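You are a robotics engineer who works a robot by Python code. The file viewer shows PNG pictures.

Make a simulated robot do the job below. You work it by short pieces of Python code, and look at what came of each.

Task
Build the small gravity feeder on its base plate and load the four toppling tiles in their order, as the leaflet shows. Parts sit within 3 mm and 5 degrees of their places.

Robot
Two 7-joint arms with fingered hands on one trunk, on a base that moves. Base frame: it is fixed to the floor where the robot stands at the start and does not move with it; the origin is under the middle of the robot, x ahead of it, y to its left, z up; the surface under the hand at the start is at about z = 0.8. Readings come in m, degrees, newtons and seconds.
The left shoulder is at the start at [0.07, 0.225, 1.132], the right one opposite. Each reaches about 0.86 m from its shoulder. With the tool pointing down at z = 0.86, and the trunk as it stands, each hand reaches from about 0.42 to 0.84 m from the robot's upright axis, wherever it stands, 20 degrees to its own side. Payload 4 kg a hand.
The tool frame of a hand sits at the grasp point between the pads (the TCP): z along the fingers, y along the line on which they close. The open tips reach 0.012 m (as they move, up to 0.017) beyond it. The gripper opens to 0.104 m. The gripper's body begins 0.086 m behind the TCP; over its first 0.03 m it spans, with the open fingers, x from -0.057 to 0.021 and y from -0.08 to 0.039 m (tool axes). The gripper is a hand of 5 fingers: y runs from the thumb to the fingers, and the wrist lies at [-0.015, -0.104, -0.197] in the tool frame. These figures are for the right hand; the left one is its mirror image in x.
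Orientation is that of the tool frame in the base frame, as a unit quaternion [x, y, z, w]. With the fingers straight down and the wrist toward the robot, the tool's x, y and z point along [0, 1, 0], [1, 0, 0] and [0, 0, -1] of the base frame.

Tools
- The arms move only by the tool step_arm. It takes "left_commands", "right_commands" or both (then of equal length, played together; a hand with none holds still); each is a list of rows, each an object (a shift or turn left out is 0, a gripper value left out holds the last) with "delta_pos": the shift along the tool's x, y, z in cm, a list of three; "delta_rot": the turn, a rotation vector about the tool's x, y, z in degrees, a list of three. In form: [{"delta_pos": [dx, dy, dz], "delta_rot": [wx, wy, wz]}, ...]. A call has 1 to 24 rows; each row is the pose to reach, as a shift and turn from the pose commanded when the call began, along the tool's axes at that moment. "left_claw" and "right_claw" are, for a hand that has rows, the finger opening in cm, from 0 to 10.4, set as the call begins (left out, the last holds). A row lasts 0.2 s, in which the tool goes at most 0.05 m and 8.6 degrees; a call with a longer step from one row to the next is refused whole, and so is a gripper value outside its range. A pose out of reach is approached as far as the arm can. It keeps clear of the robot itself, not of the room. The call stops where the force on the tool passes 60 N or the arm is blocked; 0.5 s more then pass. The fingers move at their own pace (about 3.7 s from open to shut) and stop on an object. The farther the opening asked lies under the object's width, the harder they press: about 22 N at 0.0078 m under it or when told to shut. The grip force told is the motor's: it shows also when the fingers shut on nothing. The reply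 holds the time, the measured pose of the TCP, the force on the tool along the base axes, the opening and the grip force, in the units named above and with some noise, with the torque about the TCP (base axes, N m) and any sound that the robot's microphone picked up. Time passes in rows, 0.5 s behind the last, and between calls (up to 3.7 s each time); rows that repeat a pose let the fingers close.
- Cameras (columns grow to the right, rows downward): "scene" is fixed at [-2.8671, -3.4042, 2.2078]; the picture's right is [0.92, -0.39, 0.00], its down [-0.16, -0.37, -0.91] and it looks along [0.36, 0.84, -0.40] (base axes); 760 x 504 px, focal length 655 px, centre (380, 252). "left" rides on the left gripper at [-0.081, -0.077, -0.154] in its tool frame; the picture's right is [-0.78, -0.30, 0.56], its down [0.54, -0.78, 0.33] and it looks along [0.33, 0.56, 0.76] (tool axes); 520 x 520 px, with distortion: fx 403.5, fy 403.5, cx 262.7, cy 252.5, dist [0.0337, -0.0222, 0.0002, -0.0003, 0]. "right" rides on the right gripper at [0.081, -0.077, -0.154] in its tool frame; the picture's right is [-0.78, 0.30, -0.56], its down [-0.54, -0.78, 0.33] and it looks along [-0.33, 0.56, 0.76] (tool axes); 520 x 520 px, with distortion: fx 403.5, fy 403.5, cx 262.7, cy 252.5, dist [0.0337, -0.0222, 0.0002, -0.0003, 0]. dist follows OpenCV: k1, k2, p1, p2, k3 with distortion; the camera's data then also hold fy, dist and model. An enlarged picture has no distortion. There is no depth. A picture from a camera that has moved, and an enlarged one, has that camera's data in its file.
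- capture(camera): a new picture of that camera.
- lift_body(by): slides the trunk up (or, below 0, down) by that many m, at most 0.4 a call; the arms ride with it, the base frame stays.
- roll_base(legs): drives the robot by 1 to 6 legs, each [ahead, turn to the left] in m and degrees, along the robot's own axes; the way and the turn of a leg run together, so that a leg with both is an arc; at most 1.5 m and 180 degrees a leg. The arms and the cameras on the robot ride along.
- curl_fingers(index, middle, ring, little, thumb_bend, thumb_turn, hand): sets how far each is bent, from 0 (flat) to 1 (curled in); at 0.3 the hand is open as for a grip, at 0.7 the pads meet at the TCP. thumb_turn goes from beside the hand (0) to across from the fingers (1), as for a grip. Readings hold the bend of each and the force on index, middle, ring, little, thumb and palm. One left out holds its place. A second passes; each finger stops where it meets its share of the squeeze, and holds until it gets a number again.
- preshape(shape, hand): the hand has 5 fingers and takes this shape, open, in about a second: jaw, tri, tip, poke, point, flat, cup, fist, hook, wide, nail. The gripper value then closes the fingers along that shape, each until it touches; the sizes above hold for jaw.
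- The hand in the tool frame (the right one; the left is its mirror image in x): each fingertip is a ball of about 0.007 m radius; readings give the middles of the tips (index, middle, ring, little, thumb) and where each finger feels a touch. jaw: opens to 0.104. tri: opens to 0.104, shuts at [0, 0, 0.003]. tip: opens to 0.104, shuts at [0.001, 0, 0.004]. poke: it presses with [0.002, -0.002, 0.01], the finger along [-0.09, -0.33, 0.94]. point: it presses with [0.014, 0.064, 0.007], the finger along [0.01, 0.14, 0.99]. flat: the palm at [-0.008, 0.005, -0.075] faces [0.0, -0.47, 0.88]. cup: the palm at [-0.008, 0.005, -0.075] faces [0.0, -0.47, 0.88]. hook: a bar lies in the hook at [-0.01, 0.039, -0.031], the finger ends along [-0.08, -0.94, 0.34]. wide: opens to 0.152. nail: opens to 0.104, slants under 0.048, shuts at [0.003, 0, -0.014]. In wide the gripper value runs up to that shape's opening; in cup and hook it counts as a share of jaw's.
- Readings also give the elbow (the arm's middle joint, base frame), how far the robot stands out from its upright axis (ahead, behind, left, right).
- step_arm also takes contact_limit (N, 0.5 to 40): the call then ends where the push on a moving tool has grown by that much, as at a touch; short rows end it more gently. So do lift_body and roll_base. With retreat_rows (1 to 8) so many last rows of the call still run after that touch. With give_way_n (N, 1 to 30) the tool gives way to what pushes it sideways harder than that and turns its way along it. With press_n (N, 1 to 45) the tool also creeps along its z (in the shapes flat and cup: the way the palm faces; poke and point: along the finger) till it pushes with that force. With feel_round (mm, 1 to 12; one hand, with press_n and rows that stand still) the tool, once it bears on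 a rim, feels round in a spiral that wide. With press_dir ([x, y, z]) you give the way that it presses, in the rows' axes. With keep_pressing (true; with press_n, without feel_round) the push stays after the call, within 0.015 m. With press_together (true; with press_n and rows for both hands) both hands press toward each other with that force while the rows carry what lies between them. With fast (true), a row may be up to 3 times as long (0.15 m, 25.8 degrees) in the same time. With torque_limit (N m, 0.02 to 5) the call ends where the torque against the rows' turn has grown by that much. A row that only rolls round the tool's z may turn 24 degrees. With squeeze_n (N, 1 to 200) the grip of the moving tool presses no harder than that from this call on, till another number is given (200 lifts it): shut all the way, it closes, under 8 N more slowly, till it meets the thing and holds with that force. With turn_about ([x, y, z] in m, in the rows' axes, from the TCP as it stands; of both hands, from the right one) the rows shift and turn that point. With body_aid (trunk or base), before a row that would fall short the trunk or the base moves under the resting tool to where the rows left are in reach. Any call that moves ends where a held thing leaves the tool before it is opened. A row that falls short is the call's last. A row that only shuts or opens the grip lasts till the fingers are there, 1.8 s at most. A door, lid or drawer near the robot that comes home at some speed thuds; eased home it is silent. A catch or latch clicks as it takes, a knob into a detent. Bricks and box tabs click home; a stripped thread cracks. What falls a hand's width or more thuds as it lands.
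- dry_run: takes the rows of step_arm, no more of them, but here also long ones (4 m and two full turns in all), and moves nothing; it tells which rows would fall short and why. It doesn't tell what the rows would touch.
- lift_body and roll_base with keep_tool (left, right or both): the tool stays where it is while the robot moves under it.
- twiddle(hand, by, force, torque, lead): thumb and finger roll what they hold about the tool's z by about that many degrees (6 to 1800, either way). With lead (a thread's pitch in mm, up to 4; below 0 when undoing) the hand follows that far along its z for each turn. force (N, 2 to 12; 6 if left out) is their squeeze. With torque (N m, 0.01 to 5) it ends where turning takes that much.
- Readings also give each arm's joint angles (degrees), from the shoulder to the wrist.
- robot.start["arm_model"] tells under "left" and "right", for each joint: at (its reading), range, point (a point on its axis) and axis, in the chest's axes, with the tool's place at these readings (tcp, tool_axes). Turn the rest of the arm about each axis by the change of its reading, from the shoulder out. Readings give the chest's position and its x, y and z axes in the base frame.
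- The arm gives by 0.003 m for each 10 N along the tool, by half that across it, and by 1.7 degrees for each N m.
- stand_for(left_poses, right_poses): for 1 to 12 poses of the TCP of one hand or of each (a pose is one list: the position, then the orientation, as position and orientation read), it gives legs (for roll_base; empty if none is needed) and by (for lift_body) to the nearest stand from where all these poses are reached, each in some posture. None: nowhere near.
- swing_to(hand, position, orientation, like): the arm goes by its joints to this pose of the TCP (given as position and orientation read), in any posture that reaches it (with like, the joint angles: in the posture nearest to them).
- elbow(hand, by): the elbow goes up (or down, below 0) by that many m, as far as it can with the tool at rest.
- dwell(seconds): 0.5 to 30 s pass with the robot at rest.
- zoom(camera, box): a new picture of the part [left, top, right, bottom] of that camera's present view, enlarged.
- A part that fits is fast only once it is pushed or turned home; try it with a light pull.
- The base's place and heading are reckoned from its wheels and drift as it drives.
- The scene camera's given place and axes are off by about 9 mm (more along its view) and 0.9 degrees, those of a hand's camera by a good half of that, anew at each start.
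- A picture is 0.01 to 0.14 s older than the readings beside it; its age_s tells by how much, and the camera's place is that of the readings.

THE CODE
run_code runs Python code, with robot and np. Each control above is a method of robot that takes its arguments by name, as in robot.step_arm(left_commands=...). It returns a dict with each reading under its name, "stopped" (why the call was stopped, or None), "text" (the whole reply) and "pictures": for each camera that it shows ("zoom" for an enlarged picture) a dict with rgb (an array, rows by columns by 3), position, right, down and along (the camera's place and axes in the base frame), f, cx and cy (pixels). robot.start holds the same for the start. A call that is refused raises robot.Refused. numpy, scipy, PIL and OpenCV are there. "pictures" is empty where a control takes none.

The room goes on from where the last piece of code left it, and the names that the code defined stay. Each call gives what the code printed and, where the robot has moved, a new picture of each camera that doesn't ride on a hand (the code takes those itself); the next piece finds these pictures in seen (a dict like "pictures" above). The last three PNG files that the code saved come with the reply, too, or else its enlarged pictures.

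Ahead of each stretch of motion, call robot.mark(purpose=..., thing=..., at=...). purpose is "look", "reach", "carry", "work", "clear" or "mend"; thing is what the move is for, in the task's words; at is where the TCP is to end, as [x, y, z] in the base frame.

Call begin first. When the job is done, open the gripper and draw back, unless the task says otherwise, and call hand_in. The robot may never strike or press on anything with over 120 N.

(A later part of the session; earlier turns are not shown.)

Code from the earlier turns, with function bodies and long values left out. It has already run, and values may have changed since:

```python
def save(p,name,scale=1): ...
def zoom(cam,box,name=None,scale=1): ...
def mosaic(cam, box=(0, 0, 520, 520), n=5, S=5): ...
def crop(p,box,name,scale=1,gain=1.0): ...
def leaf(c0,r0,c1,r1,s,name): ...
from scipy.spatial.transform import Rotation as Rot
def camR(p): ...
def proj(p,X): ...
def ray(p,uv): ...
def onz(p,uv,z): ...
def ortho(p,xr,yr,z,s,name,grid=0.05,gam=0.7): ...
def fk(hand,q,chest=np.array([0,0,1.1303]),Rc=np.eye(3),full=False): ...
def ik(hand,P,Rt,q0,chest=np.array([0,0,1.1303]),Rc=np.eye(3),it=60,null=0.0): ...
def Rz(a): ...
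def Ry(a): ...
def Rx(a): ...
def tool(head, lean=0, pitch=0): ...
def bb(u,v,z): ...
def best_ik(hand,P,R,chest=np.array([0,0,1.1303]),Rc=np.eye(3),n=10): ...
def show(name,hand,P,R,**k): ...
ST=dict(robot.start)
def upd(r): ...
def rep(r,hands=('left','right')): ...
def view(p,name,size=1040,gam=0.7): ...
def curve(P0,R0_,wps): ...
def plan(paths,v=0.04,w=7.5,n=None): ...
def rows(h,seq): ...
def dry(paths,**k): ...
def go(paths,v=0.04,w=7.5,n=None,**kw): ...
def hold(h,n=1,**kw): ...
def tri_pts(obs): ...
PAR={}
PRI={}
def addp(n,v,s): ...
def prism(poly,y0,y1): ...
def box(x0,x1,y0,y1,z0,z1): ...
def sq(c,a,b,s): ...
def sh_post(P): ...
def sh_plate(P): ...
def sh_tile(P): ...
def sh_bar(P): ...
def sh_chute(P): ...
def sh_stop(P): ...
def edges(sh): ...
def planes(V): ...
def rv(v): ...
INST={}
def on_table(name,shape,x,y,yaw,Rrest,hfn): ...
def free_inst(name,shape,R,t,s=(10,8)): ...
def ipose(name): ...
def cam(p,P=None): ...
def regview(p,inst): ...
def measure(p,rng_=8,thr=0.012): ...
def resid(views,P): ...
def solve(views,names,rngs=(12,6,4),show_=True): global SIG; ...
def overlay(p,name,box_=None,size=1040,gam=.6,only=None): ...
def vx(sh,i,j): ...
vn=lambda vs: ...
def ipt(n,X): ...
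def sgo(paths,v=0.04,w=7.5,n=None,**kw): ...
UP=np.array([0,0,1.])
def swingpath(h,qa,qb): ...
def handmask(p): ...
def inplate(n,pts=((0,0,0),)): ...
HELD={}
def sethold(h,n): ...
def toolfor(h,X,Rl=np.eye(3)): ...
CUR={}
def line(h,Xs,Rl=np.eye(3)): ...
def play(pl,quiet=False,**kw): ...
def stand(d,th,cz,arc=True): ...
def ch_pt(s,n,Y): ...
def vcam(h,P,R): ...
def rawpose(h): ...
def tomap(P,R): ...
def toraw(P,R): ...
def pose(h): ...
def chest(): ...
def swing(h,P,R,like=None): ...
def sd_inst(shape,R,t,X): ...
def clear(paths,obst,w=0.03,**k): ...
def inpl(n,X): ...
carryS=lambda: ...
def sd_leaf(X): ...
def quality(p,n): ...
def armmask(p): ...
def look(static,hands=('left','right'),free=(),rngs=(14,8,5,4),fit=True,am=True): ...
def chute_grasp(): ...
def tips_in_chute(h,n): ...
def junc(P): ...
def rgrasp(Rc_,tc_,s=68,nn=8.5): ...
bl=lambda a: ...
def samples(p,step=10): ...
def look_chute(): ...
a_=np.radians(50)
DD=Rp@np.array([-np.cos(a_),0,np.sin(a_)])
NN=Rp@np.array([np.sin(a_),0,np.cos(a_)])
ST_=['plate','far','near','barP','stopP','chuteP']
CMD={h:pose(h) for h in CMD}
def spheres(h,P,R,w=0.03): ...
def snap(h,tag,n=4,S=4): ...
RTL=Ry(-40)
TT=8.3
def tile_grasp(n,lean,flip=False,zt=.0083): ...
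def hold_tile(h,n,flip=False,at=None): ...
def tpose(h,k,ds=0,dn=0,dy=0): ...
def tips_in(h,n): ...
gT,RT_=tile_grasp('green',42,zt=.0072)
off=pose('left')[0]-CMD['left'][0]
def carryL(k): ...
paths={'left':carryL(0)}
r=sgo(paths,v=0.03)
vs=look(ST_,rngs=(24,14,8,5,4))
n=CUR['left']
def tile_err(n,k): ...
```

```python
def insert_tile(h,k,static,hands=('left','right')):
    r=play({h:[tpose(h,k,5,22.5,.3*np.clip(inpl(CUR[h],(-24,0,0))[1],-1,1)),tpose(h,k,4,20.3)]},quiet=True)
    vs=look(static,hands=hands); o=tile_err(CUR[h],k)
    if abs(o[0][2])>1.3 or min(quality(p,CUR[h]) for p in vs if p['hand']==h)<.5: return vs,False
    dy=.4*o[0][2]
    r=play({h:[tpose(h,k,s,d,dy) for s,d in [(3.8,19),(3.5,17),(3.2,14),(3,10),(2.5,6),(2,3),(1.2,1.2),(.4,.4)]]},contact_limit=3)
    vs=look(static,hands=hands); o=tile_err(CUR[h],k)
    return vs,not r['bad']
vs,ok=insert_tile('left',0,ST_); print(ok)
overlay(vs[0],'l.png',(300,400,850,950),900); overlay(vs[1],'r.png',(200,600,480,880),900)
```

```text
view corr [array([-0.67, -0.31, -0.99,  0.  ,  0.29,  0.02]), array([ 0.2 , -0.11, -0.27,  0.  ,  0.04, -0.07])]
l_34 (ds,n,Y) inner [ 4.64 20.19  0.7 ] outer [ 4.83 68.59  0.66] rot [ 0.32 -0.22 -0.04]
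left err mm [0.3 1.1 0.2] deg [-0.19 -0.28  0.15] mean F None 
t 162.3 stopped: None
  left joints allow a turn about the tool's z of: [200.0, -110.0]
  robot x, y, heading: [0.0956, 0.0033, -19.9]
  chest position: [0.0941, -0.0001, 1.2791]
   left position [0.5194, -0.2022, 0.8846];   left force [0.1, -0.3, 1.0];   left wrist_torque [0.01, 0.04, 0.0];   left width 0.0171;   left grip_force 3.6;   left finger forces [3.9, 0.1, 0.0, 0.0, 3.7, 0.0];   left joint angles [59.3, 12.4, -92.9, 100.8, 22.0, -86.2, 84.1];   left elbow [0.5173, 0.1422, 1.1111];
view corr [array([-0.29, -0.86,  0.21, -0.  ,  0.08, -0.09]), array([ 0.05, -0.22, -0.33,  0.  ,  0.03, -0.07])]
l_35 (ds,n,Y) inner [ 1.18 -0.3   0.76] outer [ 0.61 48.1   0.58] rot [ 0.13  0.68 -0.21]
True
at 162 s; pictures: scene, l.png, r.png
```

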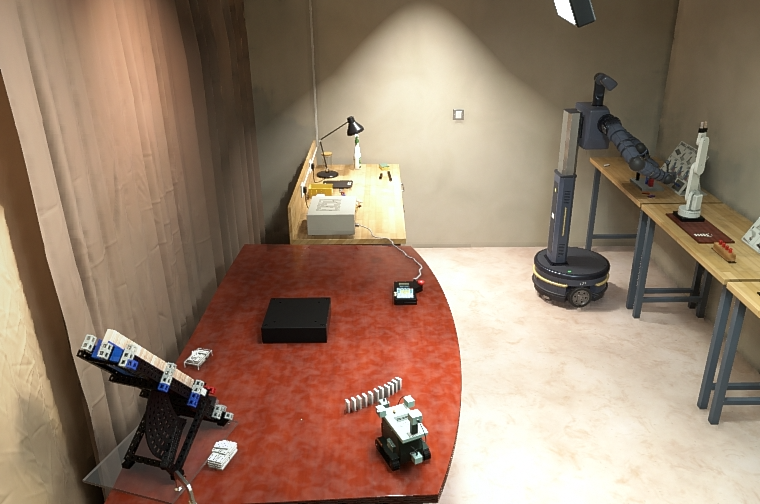

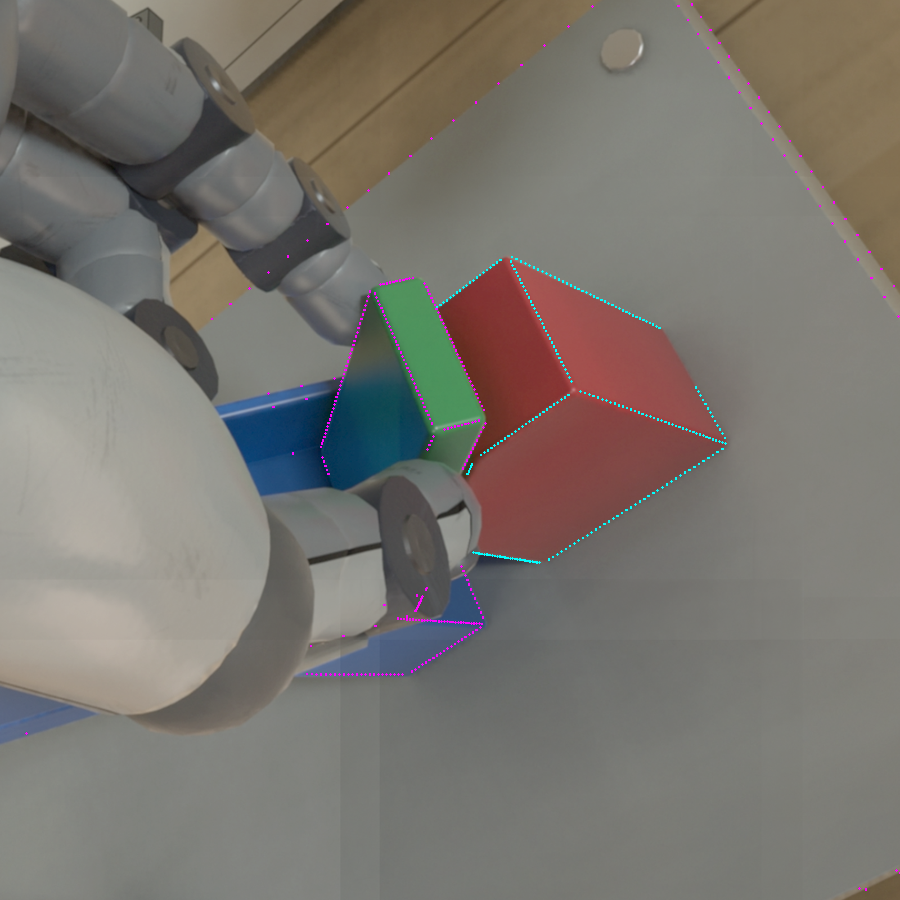

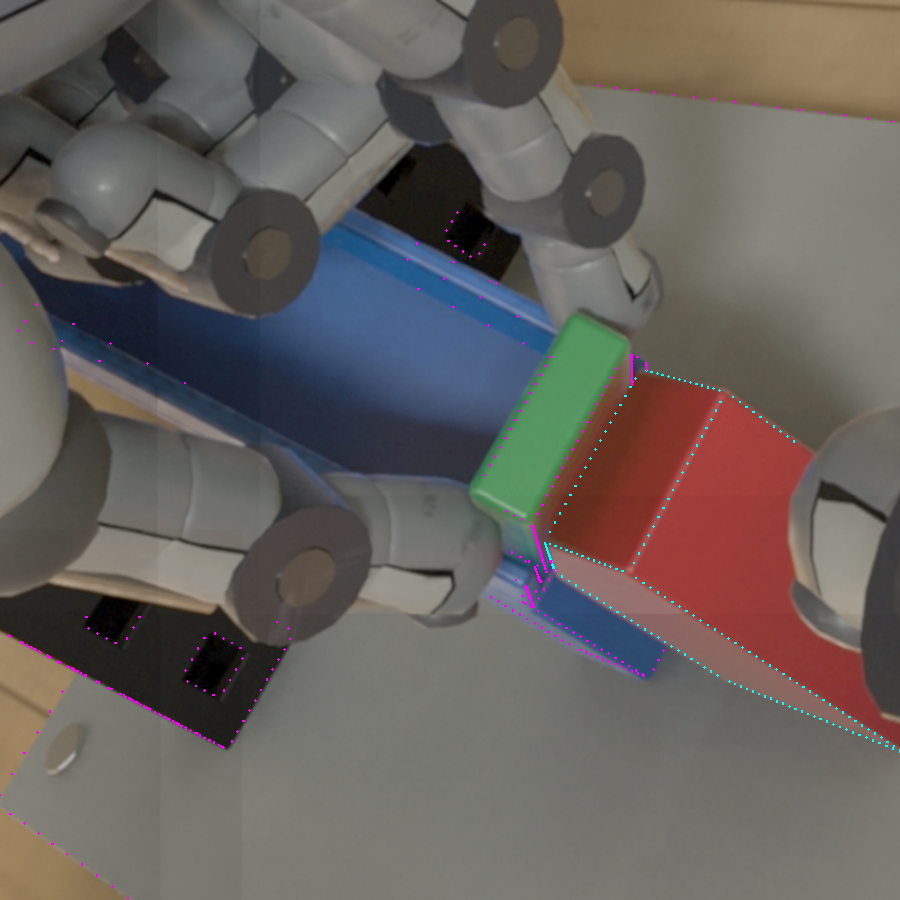

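```python
P,R=CMD['left']
robot.mark(purpose='clear',thing='the green tile',at=(P+UP*.03+NN*.015).tolist())
r=play({'left':[(P-DD*.0006,R)]*5},left_claw=4.0,quiet=True); print(ST['left_width']); HELD.clear()
Rp,tp=ipose('plate')
def placed(name,k): free_inst(name,sh_tile,Rp@RTL,ipt('plate',ch_pt(-.8+TT*(k+.5),24.2,0)),(2,3))
placed('greenP',0)
gW=tile_grasp('white',42,flip=True,zt=.0075); gO=tile_grasp('orange',22,flip=True,zt=.0075)
robot.mark(purpose='reach',thing='the orange tile',at=gO[0].tolist())
upd(robot.preshape(shape='tip',hand='right'))
paths={'left':[(P+UP*.025+NN*.02,R),(bb(.47,.02,.935),tool(-32,4)),(bb(.43,.15,.90),tool(-52,10)),(bb(.425,.36,.88),tool(-76,25)),(gW[0]+UP*.022-gW[1][:,2]*.01,gW[1])],
       'right':[(gO[0]+UP*.025-gO[1][:,2]*.005,gO[1])]}
clear(paths,ST_+['greenP','purple'],w=.04,v=.02); dry(paths,v=.035)
vs=look(ST_,hands=['left'],free=['greenP']); tile_err('greenP',0); overlay(vs[0],'l.png',(300,400,850,950),800)
```

```text
0.0384
left 38 rows {'table': (27.3, 37, 0), 'plate': (57.6, 0, 0), 'near': (40.2, 14, 3), 'barP': (28.1, 12, 11), 'stopP': (15.6, 0, 0), 'chuteP': (19.6, 0, 2), 'greenP': (7.2, 0, 2)} q [  71.   93. -132.   94. -134.  -28.  146.]
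right 38 rows {'table': (28.3, 37, 2), 'plate': (27.0, 37, 0), 'stopP': (52.3, 37, 5), 'purple': (31.3, 37, 2)} q [ 45.  56. -79.  99. -80.  40. 152.]
23 rows: every row is in reach
left fingertips at the last pose, as now bent (base frame): [[0.62, 0.335, 0.835], [0.59, 0.364, 0.879], [0.597, 0.368, 0.897], [0.601, 0.369, 0.91], [0.616, 0.39, 0.837]]
right fingertips at the last pose, as now bent (base frame): [[0.471, -0.25, 0.838], [0.437, -0.308, 0.878], [0.446, -0.325, 0.881], [0.453, -0.336, 0.884], [0.378, -0.321, 0.838]]
view corr [array([ 0.32, -0.4 , -0.09,  0.01,  0.04, -0.05])]
greenP (ds,n,Y) inner [ 0.41  0.55 -0.93] outer [ 0.15 48.95 -0.73] rot [-1.57  0.3   0.24]
at 166 s; pictures: scene, l.png
```

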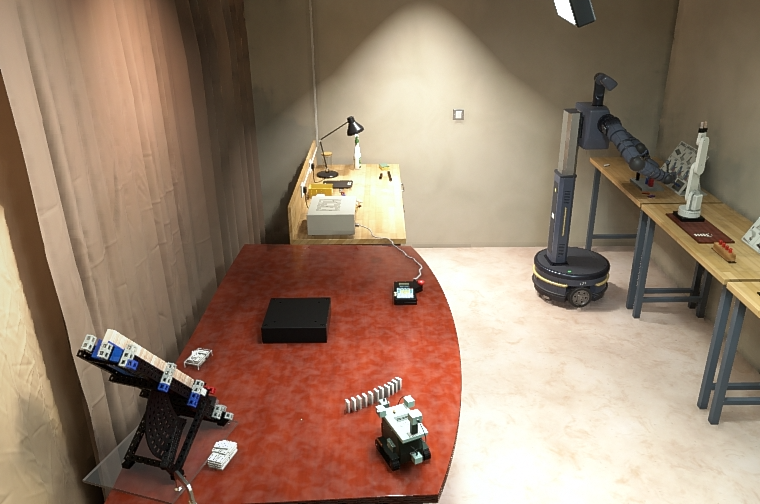

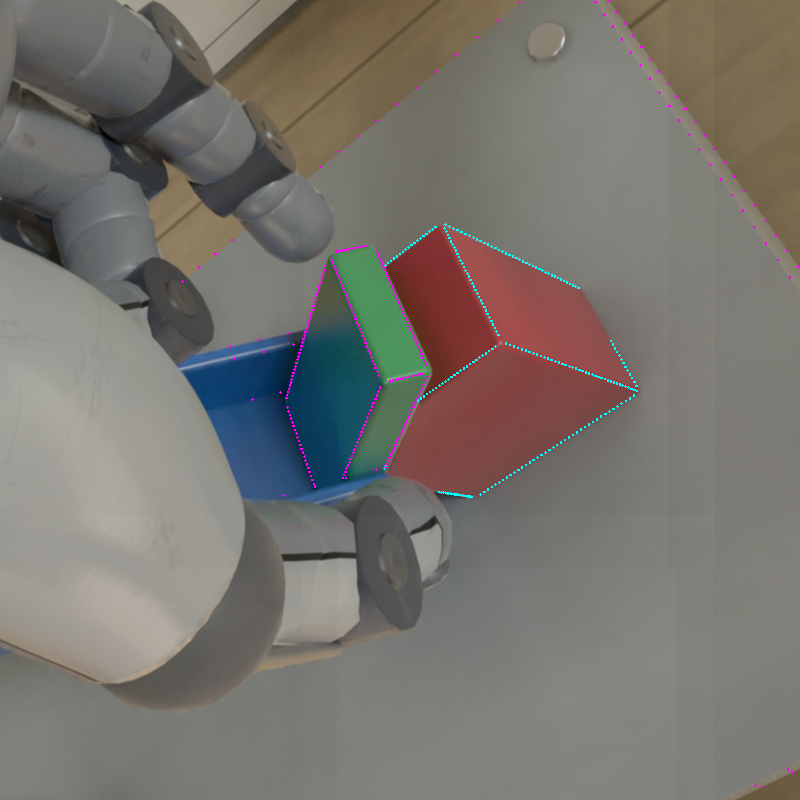

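```python
hold_tile('right','orange',True,at=gO)
def carryR(k,g): return [(g[0]+UP*.05,g[1]),(bb(.53,-.04,.915),tool(-5,-5)),tpose('right',k,8,27)]
dry({'right':paths['right']+[gO]+carryR(1,gO)[:2]})
for w in (.02,.04):
    Xa,ra=spheres('right',*tpose('right',1),w)
    for o in ('chuteP','barP','near'):
        d=sd_inst(INST[o][0],*ipose(o),Xa)-ra; print(o,np.sort(d)[:3],np.argsort(d)[:3])
q=ST['right_joint angles']
for P_,R_ in plan({'right':paths['right']+[gO]+carryR(1,gO)+[tpose('right',1)]},v=.02,w=4)['right'][::1]:
    q,e=ik('right',P_,R_,q,**chest())
print(q.round(),e)
HELD.clear()
r=sgo(paths,v=.035,right_claw=4.0)
w0,o0=PAR['white'].copy(),PAR['orange'].copy()
vs=look(ST_+['greenP'],free=['white','orange'],rngs=(24,14,8,4)); print(w0,PAR['white'],quality(vs[0],'white'),o0,PAR['orange'],quality(vs[1],'orange'))
overlay(vs[0],'l.png',size=800); overlay(vs[1],'r.png',size=800)
```

```text
21 rows: right hand would fall short: row 19, 20, 21 (row 19: joint 5, 7 at its end (1 is at the shoulder); short by 0.008 m and 7.0 degrees; another posture of the arm reaches the last pose; with body_aid the robot looks for a place from which the rows are in reach)
right fingertips at the last pose, as now bent (base frame): [[0.529, -0.253, 0.913], [0.466, -0.252, 0.96], [0.462, -0.267, 0.971], [0.46, -0.277, 0.979], [0.412, -0.243, 0.912]]
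chuteP [0.0084 0.0092 0.013 ] [0 2 3]
barP [0.0569 0.0659 0.0668] [23  7 18]
near [0.0656 0.0794 0.0827] [23 17 18]
chuteP [0.012  0.013  0.0186] [0 2 3]
barP [0.0569 0.0659 0.0668] [23  7 18]
near [0.0656 0.0794 0.0827] [23 17 18]
[   3.    2.   -9.  113. -164.   77.  172.] 0.17116405542725402
left err mm [-1.5  0.1  0.7] deg [-0.11  0.01 -0.13] mean F None 
right err mm [-0.4  0.1 -0.4] deg [ 0.08  0.   -0.3 ] mean F None 
t 171.3 stopped: None
  left joints allow a turn about the tool's z of: [10.0, -130.0]
  right joints allow a turn about the tool's z of: [10.0, -340.0]
  robot x, y, heading: [0.0956, 0.0033, -19.9]
  chest position: [0.0942, 0.0001, 1.2795]
   left position [0.6138, 0.3613, 0.84];   left force [-0.2, 0.1, 0.3];   left wrist_torque [-0.02, 0.0, -0.02];   left width 0.0384;   left grip_force 0.1;   left finger forces [0.0, 0.0, 0.0, 0.1, 0.0, 0.1];   left joint angles [70.6, 92.8, -131.5, 93.9, -134.7, -28.1, 146.7];   left elbow [0.3418, 0.5047, 1.268];
   right position [0.4249, -0.286, 0.8397];   right force [-1.2, -0.2, 0.4];   right wrist_torque [-0.07, 0.0, -0.03];   right width 0.039;   right grip_force 0.1;   right finger forces [0.1, 0.0, 0.0, 0.1, 0.0, 0.1];   right joint angles [45.0, 56.0, -78.7, 99.1, -80.0, 39.3, 152.3];   right elbow [0.1303, -0.5319, 1.141];
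view corr [array([ 0.  , -0.  , -0.57,  0.04,  0.06, -0.  ]), array([-0.43,  0.02, -0.22,  0.16,  0.08,  0.04])]
[634.3424 362.8328   3.3108] [631.4919 361.7973   3.5729] 0.702247191011236 [ 416.3546 -274.4646  127.1844] [ 416.2308 -275.0691  127.3289] 1.0
at 171 s; pictures: scene, l.png, r.png
```

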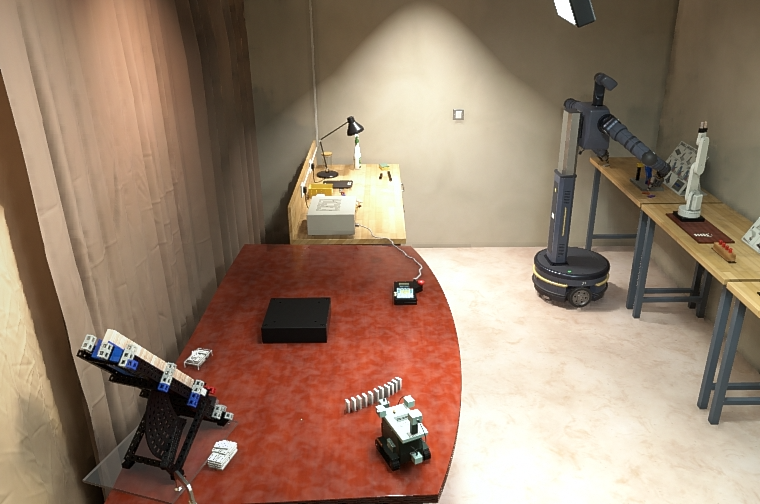

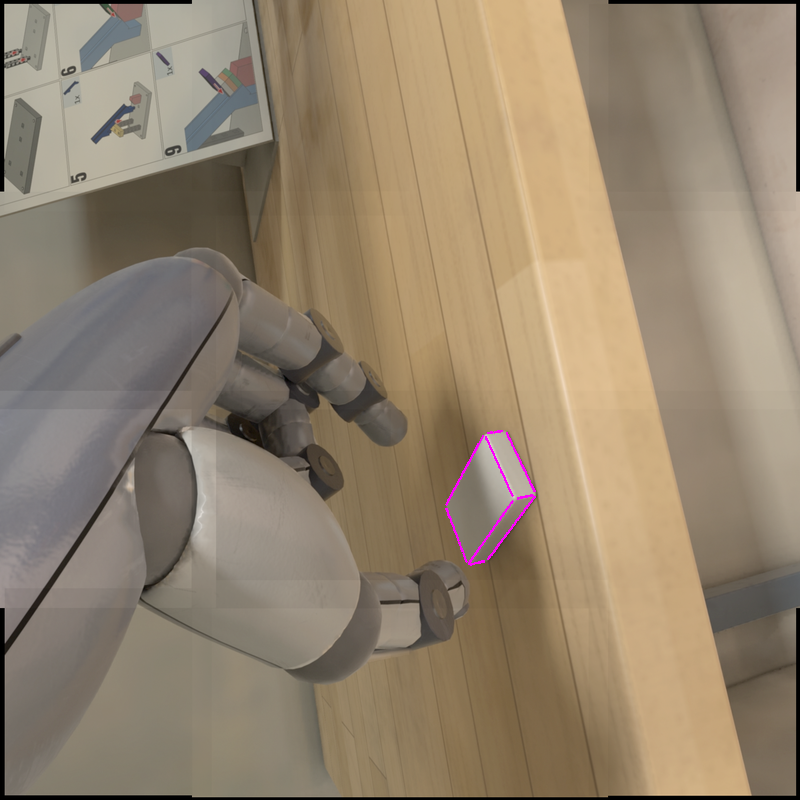

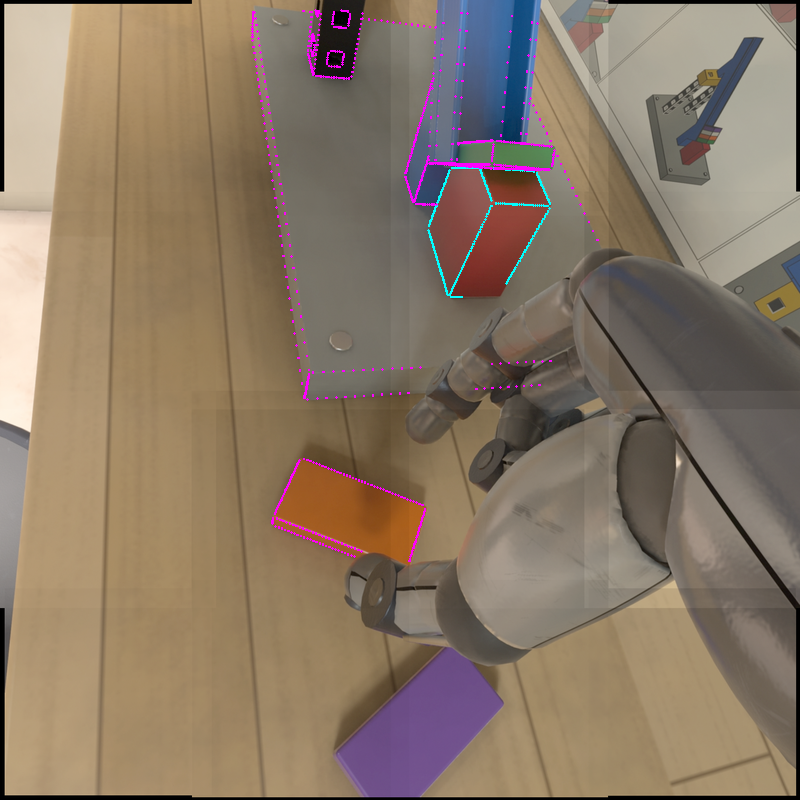

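```python
gW=tile_grasp('white',42,flip=True,zt=.0076); gO=tile_grasp('orange',22,flip=True,zt=.0078)
offL=pose('left')[0]-CMD['left'][0]; offL[2]=.0003; offL[:2]*=.5
r=sgo({'left':[(gW[0]-offL+UP*.008,gW[1]),(gW[0]-offL,gW[1])],'right':[(gO[0]+UP*.008,gO[1]),gO]},v=0.008)
w0,o0=PAR['white'].copy(),PAR['orange'].copy()
vs=look(ST_+['greenP'],free=['white','orange'],rngs=(20,12,8,4)); qs=[quality(vs[0],'white'),quality(vs[1],'orange')]; print(qs,PAR['white']-w0,PAR['orange']-o0)
tl,tr=tips_in('left','white'),tips_in('right','orange'); print(tl,tr)
overlay(vs[0],'l.png',(380,450,740,810),600); overlay(vs[1],'r.png',(300,450,660,810),600)
if min(qs)>.5 and max(tl[:,2].max(),tr[:,2].max())<5.8 and abs(tl[:,1].sum())<5 and abs(tr[:,1].sum())<5:
    r=play({h:[CMD[h]] for h in CMD},left_claw=0,right_claw=0,squeeze_n=9)
```

```text
left err mm [-0.3  1.5  2. ] deg [-0.05 -0.24  0.12] mean F None 
right err mm [0.1 1.8 1.8] deg [-0.08  0.03 -0.  ] mean F None 
t 173.2 stopped: None
  left joints allow a turn about the tool's z of: [20.0, -360.0]
  right joints allow a turn about the tool's z of: [10.0, -340.0]
  robot x, y, heading: [0.0956, 0.0033, -19.9]
  chest position: [0.0944, 0.0006, 1.2791]
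   left position [0.6196, 0.362, 0.8117];   left force [0.3, 0.0, 2.3];   left wrist_torque [0.04, 0.0, 0.02];   left width 0.0414;   left grip_force 0.2;   left finger forces [0.7, 0.1, 0.0, 0.0, 2.4, 0.1];   left joint angles [57.1, 86.6, -123.5, 88.7, -124.2, -32.5, 139.2];   left elbow [0.3701, 0.4912, 1.2503];
   right position [0.4242, -0.2834, 0.8126];   right force [-0.4, -1.3, 5.1];   right wrist_torque [-0.11, 0.14, -0.02];   right width 0.04;   right grip_force 0.1;   right finger forces [0.2, 0.0, 0.1, 0.0, 5.4, 0.0];   right joint angles [42.8, 53.4, -78.9, 94.7, -79.2, 38.3, 148.4];   right elbow [0.1365, -0.5218, 1.1257];
view corr [array([ 0.  , -0.  , -0.07,  0.01, -0.  , -0.  ]), array([-0.65,  0.84, -0.1 ,  0.15,  0.05,  0.02])]
[0.8606060606060606, 0.9700598802395209] [-0.6849  1.2821  0.2649] [ 0.1333 -0.2524  0.1165]
[[ -9.8 -27.1   5.6]
 [ -9.1  28.2   6.1]] [[ -8.5 -29.    5.3]
 [ -8.6  27.6   6.4]]
at 173 s; pictures: scene, l.png, r.png
```

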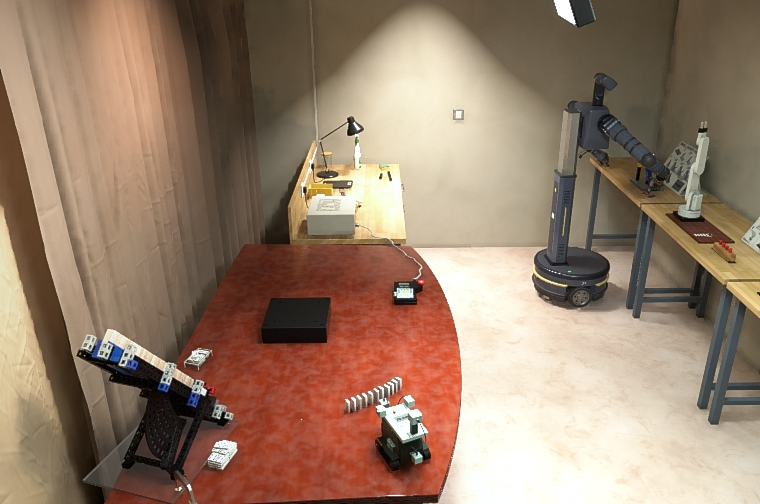

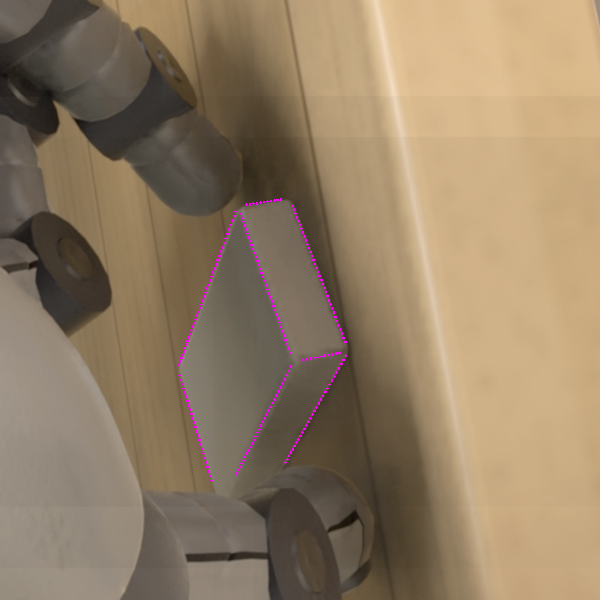

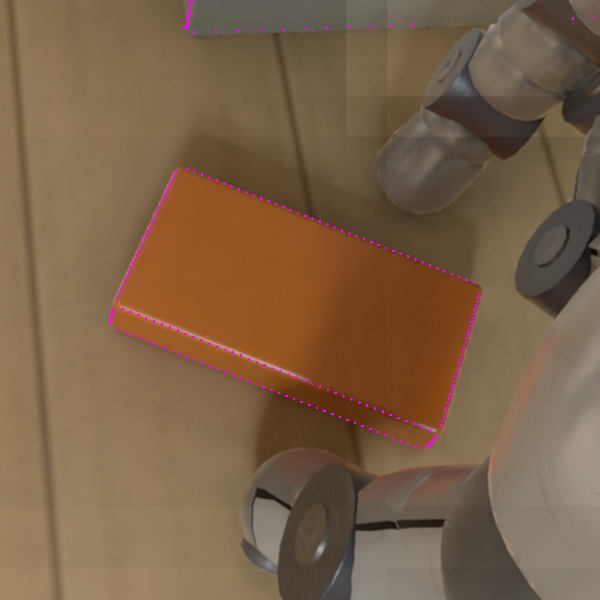

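```python
r=play({h:[CMD[h]] for h in CMD},left_claw=0,right_claw=0,squeeze_n=8); print(r.get('right_touch'),r.get('left_touch'))
hold_tile('right','orange',True)
if ST['right_width']>.014:
    robot.mark(purpose='carry',thing='the orange tile',at=tpose('right',1)[0].tolist())
    P,R=CMD['right']
    r=sgo({'right':[(P+UP*.025,R)]},v=0.01); print(r.get('right_touch'),ST['right_fingertips'])
vs=look(ST_+['greenP'],hands=['right'],rngs=(24,14,8,4)); n=CUR['right']; print(quality(vs[0],n),tips_in('right',n),Rot.from_matrix((ipose('orange')[0]@Rz(180)).T@ipose(n)[0]).as_rotvec(degrees=True))
overlay(vs[0],'r.png',(300,450,660,810),700); zoom('left',[190,225,370,405],'l.png',1.3)
```

```text
left err mm [-0.2  0.8  1.4] deg [-0.41 -0.25  0.1 ] mean F [-0.17, -0.66, 3.95] 
right err mm [0.1 1.7 1.5] deg [-0.06  0.02  0.1 ] mean F [-1.07, -1.13, 5.41] 
t 174.9 stopped: None
  left joints allow a turn about the tool's z of: [20.0, -360.0]
  right joints allow a turn about the tool's z of: [10.0, -340.0]
  robot x, y, heading: [0.0956, 0.0033, -19.9]
  chest position: [0.0945, 0.0003, 1.279]
   left position [0.6197, 0.3613, 0.8111];   left force [0.9, -0.5, 3.7];   left wrist_torque [-0.04, -0.03, 0.02];   left width 0.019;   left grip_force 8.0;   left finger forces [11.0, 0.1, 0.0, 0.0, 8.4, 0.0];   left joint angles [57.1, 86.6, -123.5, 88.7, -124.3, -32.7, 139.3];   left elbow [0.3714, 0.4866, 1.2513];
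   right position [0.4242, -0.2835, 0.8123];   right force [-1.6, -1.2, 5.1];   right wrist_torque [-0.11, 0.12, 0.04];   right width 0.0196;   right grip_force 7.9;   right finger forces [6.7, 0.0, 0.0, 0.0, 10.7, 0.1];   right joint angles [42.8, 53.4, -78.9, 94.7, -79.1, 38.3, 148.3];   right elbow [0.1365, -0.5218, 1.1257];
[[0.0006, 0.0086, 0.0043], None, None, None, [-0.0014, -0.0185, 0.0071]] [[-0.001, 0.0146, 0.0053], None, None, None, [-0.0003, -0.0124, 0.0036]]
right err mm [-1.3 -0.1 -1.4] deg [ 0.04 -0.03  0.08] mean F None 
t 176.4 stopped: None
  right joints allow a turn about the tool's z of: [10.0, -340.0]
  robot x, y, heading: [0.0956, 0.0033, -19.9]
  chest position: [0.0949, 0.0002, 1.279]
   right position [0.4228, -0.2853, 0.8344];   right force [-0.2, 0.1, -0.5];   right wrist_torque [-0.02, -0.03, 0.0];   right width 0.0159;   right grip_force 3.9;   right finger forces [2.1, 0.1, 0.0, 0.0, 2.3, 0.1];   right joint angles [44.4, 55.6, -78.6, 98.5, -79.9, 39.3, 151.3];   right elbow [0.132, -0.5294, 1.137];
[[0.0002, 0.0052, 0.0059], None, None, None, [-0.0039, -0.0179, 0.0111]] [[0.0011, 0.0113, 0.0027], [-0.0086, -0.0027, -0.0547], [-0.0244, -0.0051, -0.0619], [-0.0357, -0.0072, -0.0677], [0.0, -0.0158, 0.0028]]
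view corr [array([-1.  , -0.48, -0.09,  0.08,  0.11,  0.08])]
0.112 [[  9.1   7.8   4.4]
 [  9.8 -19.3   3.9]] [ 0.0551 -0.9809  0.4696]
at 176 s; pictures: scene, r.png, l.png
```

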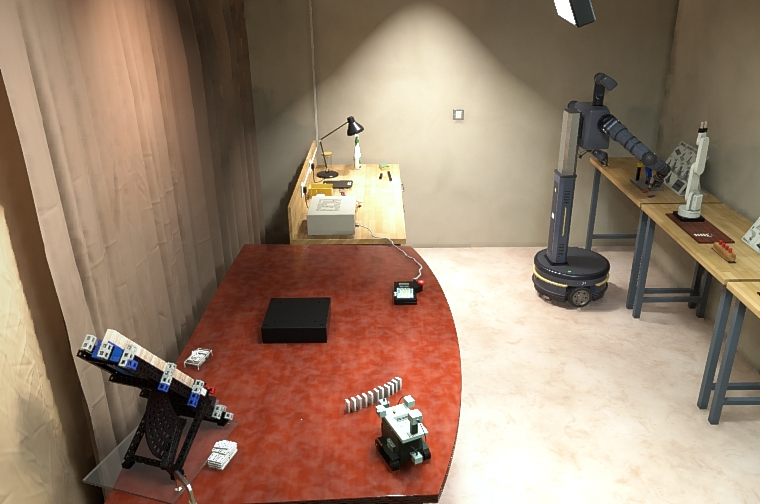

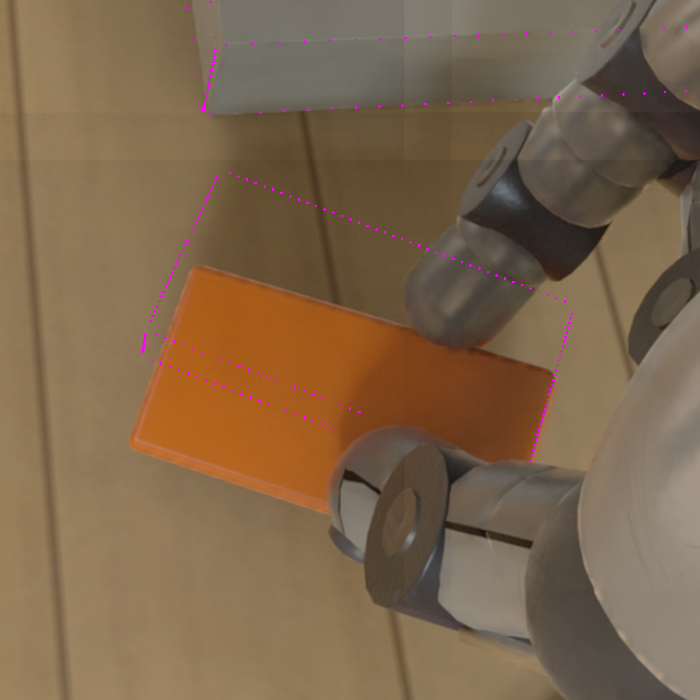

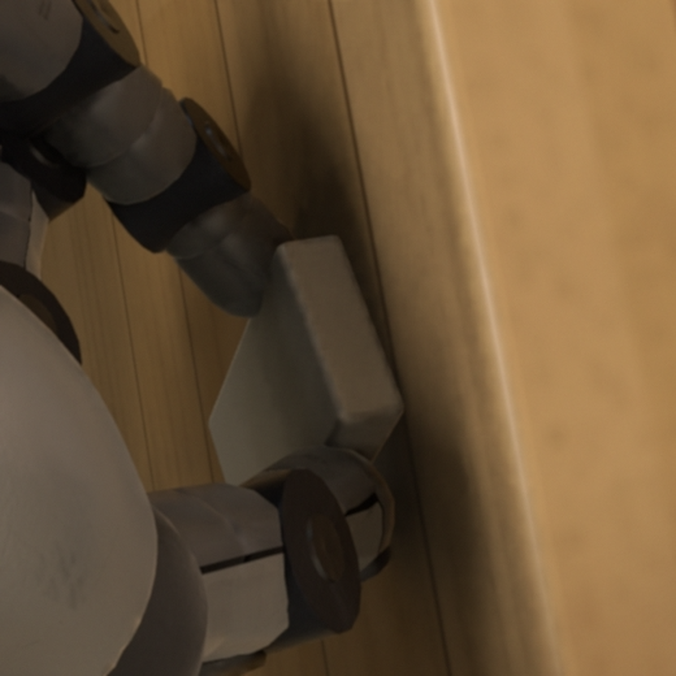

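```python
p=vs[0]; PRI[n]=(np.zeros(6),np.array([10,10,10,25,15,15.]))
p['pts']=[(n,(-24,12,4),(399.8,586.8)),(n,(24,12,4),(586,641.3)),(n,(-24,-12,4),(368,676))]*3
solve([p],[n],rngs=(0,10)); p['pts']=[]; solve([p],[n],rngs=(6,4))
print(quality(p,n),tips_in('right',n),Rot.from_matrix((ipose('orange')[0]@Rz(180)).T@ipose(n)[0]).as_rotvec(degrees=True))
Rn,tn=ipose(n); print((sh_tile(PAR)[0][0]*1e-3@Rn.T+tn)[:,2])
P,R=pose('right'); print((P+np.array([[0.0002, 0.0052, 0.0059],[-0.0039, -0.0179, 0.0111]])@R.T-tn)@Rn*1e3)
overlay(p,'r.png',(300,450,660,810),700); zoom('scene',[630,170,675,200],'z.png',1.5)
```

```text
r_39 [ -2.48  -4.9  -10.32  -0.74  -6.94   3.49] +- [0.42 0.36 1.13 2.   3.05 1.08]
r_39 [ -2.25  -4.58 -11.01  -1.36 -10.35   2.42] +- [0.23 0.2  0.63 1.91 1.86 0.94]
0.8990825688073395 [[  9.3  16.1  11.4]
 [  9.2 -10.9  14.3]] [ 7.396  -7.3726  2.4169]
[0.8095 0.8158 0.8234 0.8171 0.8125 0.8188 0.8263 0.8201]
[[  8.2669   9.6688   8.9529]
 [  8.4771 -14.1081   5.478 ]]
at 176 s; pictures: r.png, z.png
```

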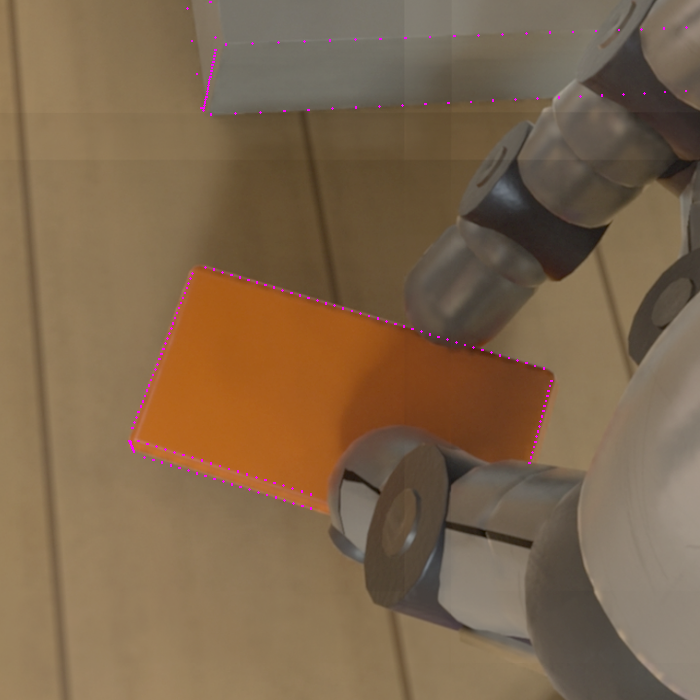

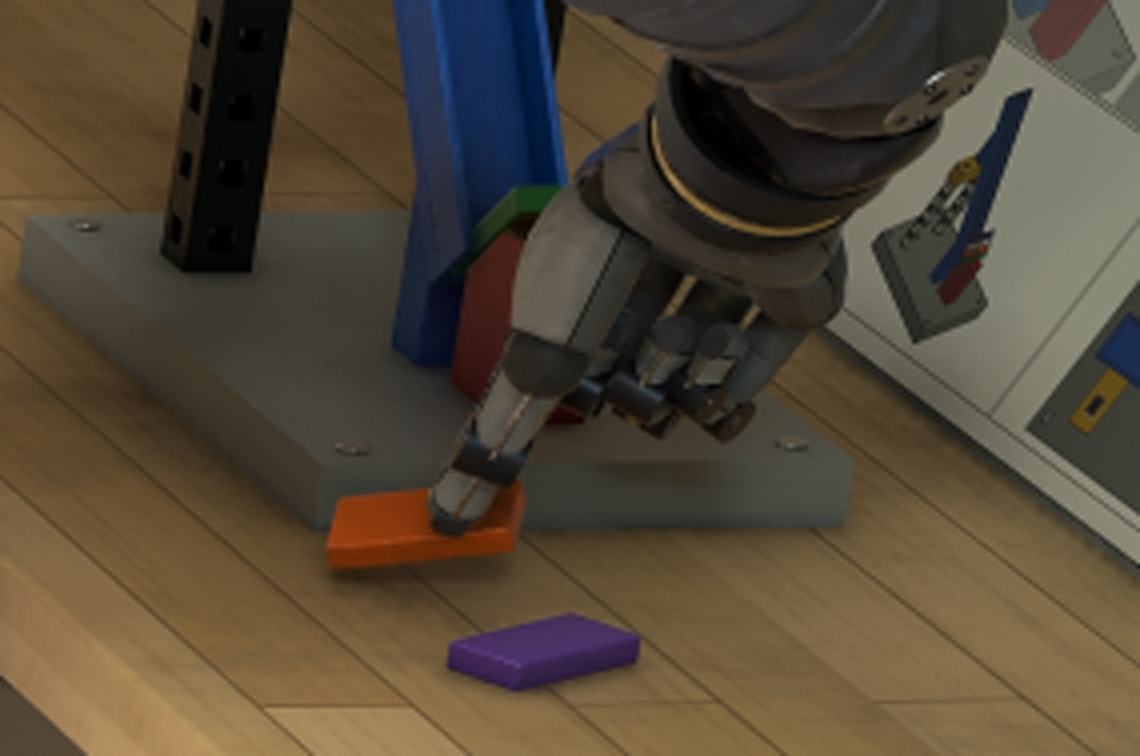

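```python
g2=tile_grasp('orange',42,flip=True,zt=.0085)
qa,e=ik('right',gO[0]+UP*.06,tool(30,35),ST['right_joint angles'],**chest()); print(qa.round())
for hd,ln in [(37,42),(20,42),(0,42),(-10,42),(0,50),(-23,42),(-23,30)]:
    q,e=ik('right',g2[0]+UP*.06,tool(hd,ln),ST['right_joint angles'],**chest()); print(hd,ln,q.round())
for q0 in ([45,56,-79,99,100,-39,-28],[0,20,-30,90,60,-15,50],[0,10,-10,90,0,-15,90]):
    qb,e=ik('right',g2[0]+UP*.05,g2[1],q0,**chest()); print(qb.round(),e)
    q=qb
    hold_tile('right','orange',True,at=g2); c0=CMD['right']; CMD['right']=g2
    for P_,R_ in plan({'right':[(g2[0]+UP*.05,g2[1]),tpose('right',1,8,27),tpose('right',1)]},v=.01,w=2)['right']: q,e=ik('right',P_,R_,q,**chest())
    CMD['right']=c0; print('   end',q.round(),e)
```

```text
[ 44.  58. -75.  97. -66.  43. 152.]
37 42 [ 45.  52. -74.  87. -57.  56. 143.]
20 42 [ 39.  59. -73.  97. -59.  38. 154.]
0 42 [ 50.  66. -94. 108. -63.   9. 172.]
-10 42 [  70.   65. -123.  113.  -51.  -11.  171.]
0 50 [ 27.  64. -67. 103. -50.  21. 157.]
-23 42 [  62.   66. -116.  119.  -32.  -26.  155.]
-23 30 [ -12.  -15.   18.  124. -154.   78.  171.]
[ 45.  51. -74.  85. 124. -56. -39.] 1.1498884056907077e-05
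   end [ 51.  28. -84. 112.  17. -87.  88.] 1.810955717084707e-05
[ 26.  43. -43.  85. 104. -71. -31.] 3.621021981238299e-07
   end [ 29.  21. -59. 112.   3. -91.  65.] 1.9816479359710056e-05
[  76.   48. -123.   85.  -18.   43.  119.] 1.85396148367251e-06
   end [  89.   18. -127.  112.   34.  -70.  122.] 1.930308742789616e-05
at 176 s; pictures: none, as the robot has not moved
```

```python
import inspect
pr=zoom('right',[0,0,520,520]); view(pr,'r.png')
pl=zoom('left',[0,0,520,520]); view(pl,'l.png')
print(HELD.keys(),CUR)
print({k:v for k,v in ST.items() if k not in('text','pictures','arm_model')})
```

```text
dict_keys(['right']) {'left': 'l_35', 'right': 'r_39'}
{'stopped': None, 't': 176.4, 'left_position': [0.6198, 0.3612, 0.8111], 'left_orientation': [0.933, 0.031, 0.359, -0.008], 'left_force': [0.4, -0.2, 4.8], 'left_wrist_torque': [-0.05, -0.02, 0.01], 'left_width': 0.0195, 'left_grip_force': 8.0, 'left_shape': 'tip', 'left_bend': [0.62, 1.0, 1.0, 1.0, 0.62, 1.0], 'left_finger forces': [11.4, 0.0, 0.0, 0.1, 8.4, 0.0], 'left_fingertips': [[0.0001, 0.0155, 0.0037], [0.0096, -0.0032, -0.0585], [0.0248, -0.0047, -0.0653], [0.038, -0.0061, -0.0706], [0.0007, -0.018, 0.0027]], 'left_joint angles': [57.1, 86.6, -123.5, 88.7, -124.4, -32.7, 139.4], 'left_elbow': [0.3672, 0.486, 1.2486], 'right_position': [0.4228, -0.2853, 0.8344], 'right_orientation': [0.435, 0.88, 0.085, -0.171], 'right_force': [-0.2, 0.1, -0.5], 'right_wrist_torque': [-0.02, -0.03, 0.0], 'right_width': 0.0159, 'right_grip_force': 3.9, 'right_shape': 'tip', 'right_bend': [0.68, 0.98, 1.0, 1.0, 0.63, 1.0], 'right_finger forces': [2.1, 0.1, 0.0, 0.0, 2.3, 0.1], 'right_fingertips': [[0.0011, 0.0113, 0.0027], [-0.0086, -0.0027, -0.0547], [-0.0244, -0.0051, -0.0619], [-0.0357, -0.0072, -0.0677], [0.0, -0.0158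, 0.0028]], 'right_joint angles': [44.4, 55.6, -78.6, 98.5, -79.9, 39.3, 151.3], 'right_elbow': [0.132, -0.5294, 1.137], 'trunk travel left (down, up)': [-0.775, 0.165], 'robot x, y, heading': [0.0956, 0.0033, -19.9], 'stands out': [0.494, 0.27, 0.625, 0.559], 'chest position': [0.0949, 0.0002, 1.279], 'chest axes': [[0.941, -0.3384, 0.0002], [0.3384, 0.941, 0.0004], [-0.0003, -0.0004, 1.0]], "left joints allow a turn about the tool's z of": [20.0, -360.0], "right joints allow a turn about the tool's z of": [10.0, -340.0], 'right hand out of reach, approached as far as the arm can': 'row 3 (row 3: joint 1, 2 at its end (1 is at the shoulder); short by 0.014 m and 0.0 degrees)', 'left_touch': [[-0.001, 0.0148, 0.0075], None, None, None, [-0.0003, -0.0132, 0.0038]], 'left_mean force': [-0.17, -0.66, 3.95], 'right_mean force': [-1.07, -1.13, 5.41], 'right_touch': [[0.0002, 0.0052, 0.0059], None, None, None, [-0.0039, -0.0179, 0.0111]], 'stopped in row 10 (left hand)': "the force on the tool changed by as much as was asked; the commanded pose now lies on the row's line, as far along as the tool got"}
at 176 s; pictures: r.png, l.png
```

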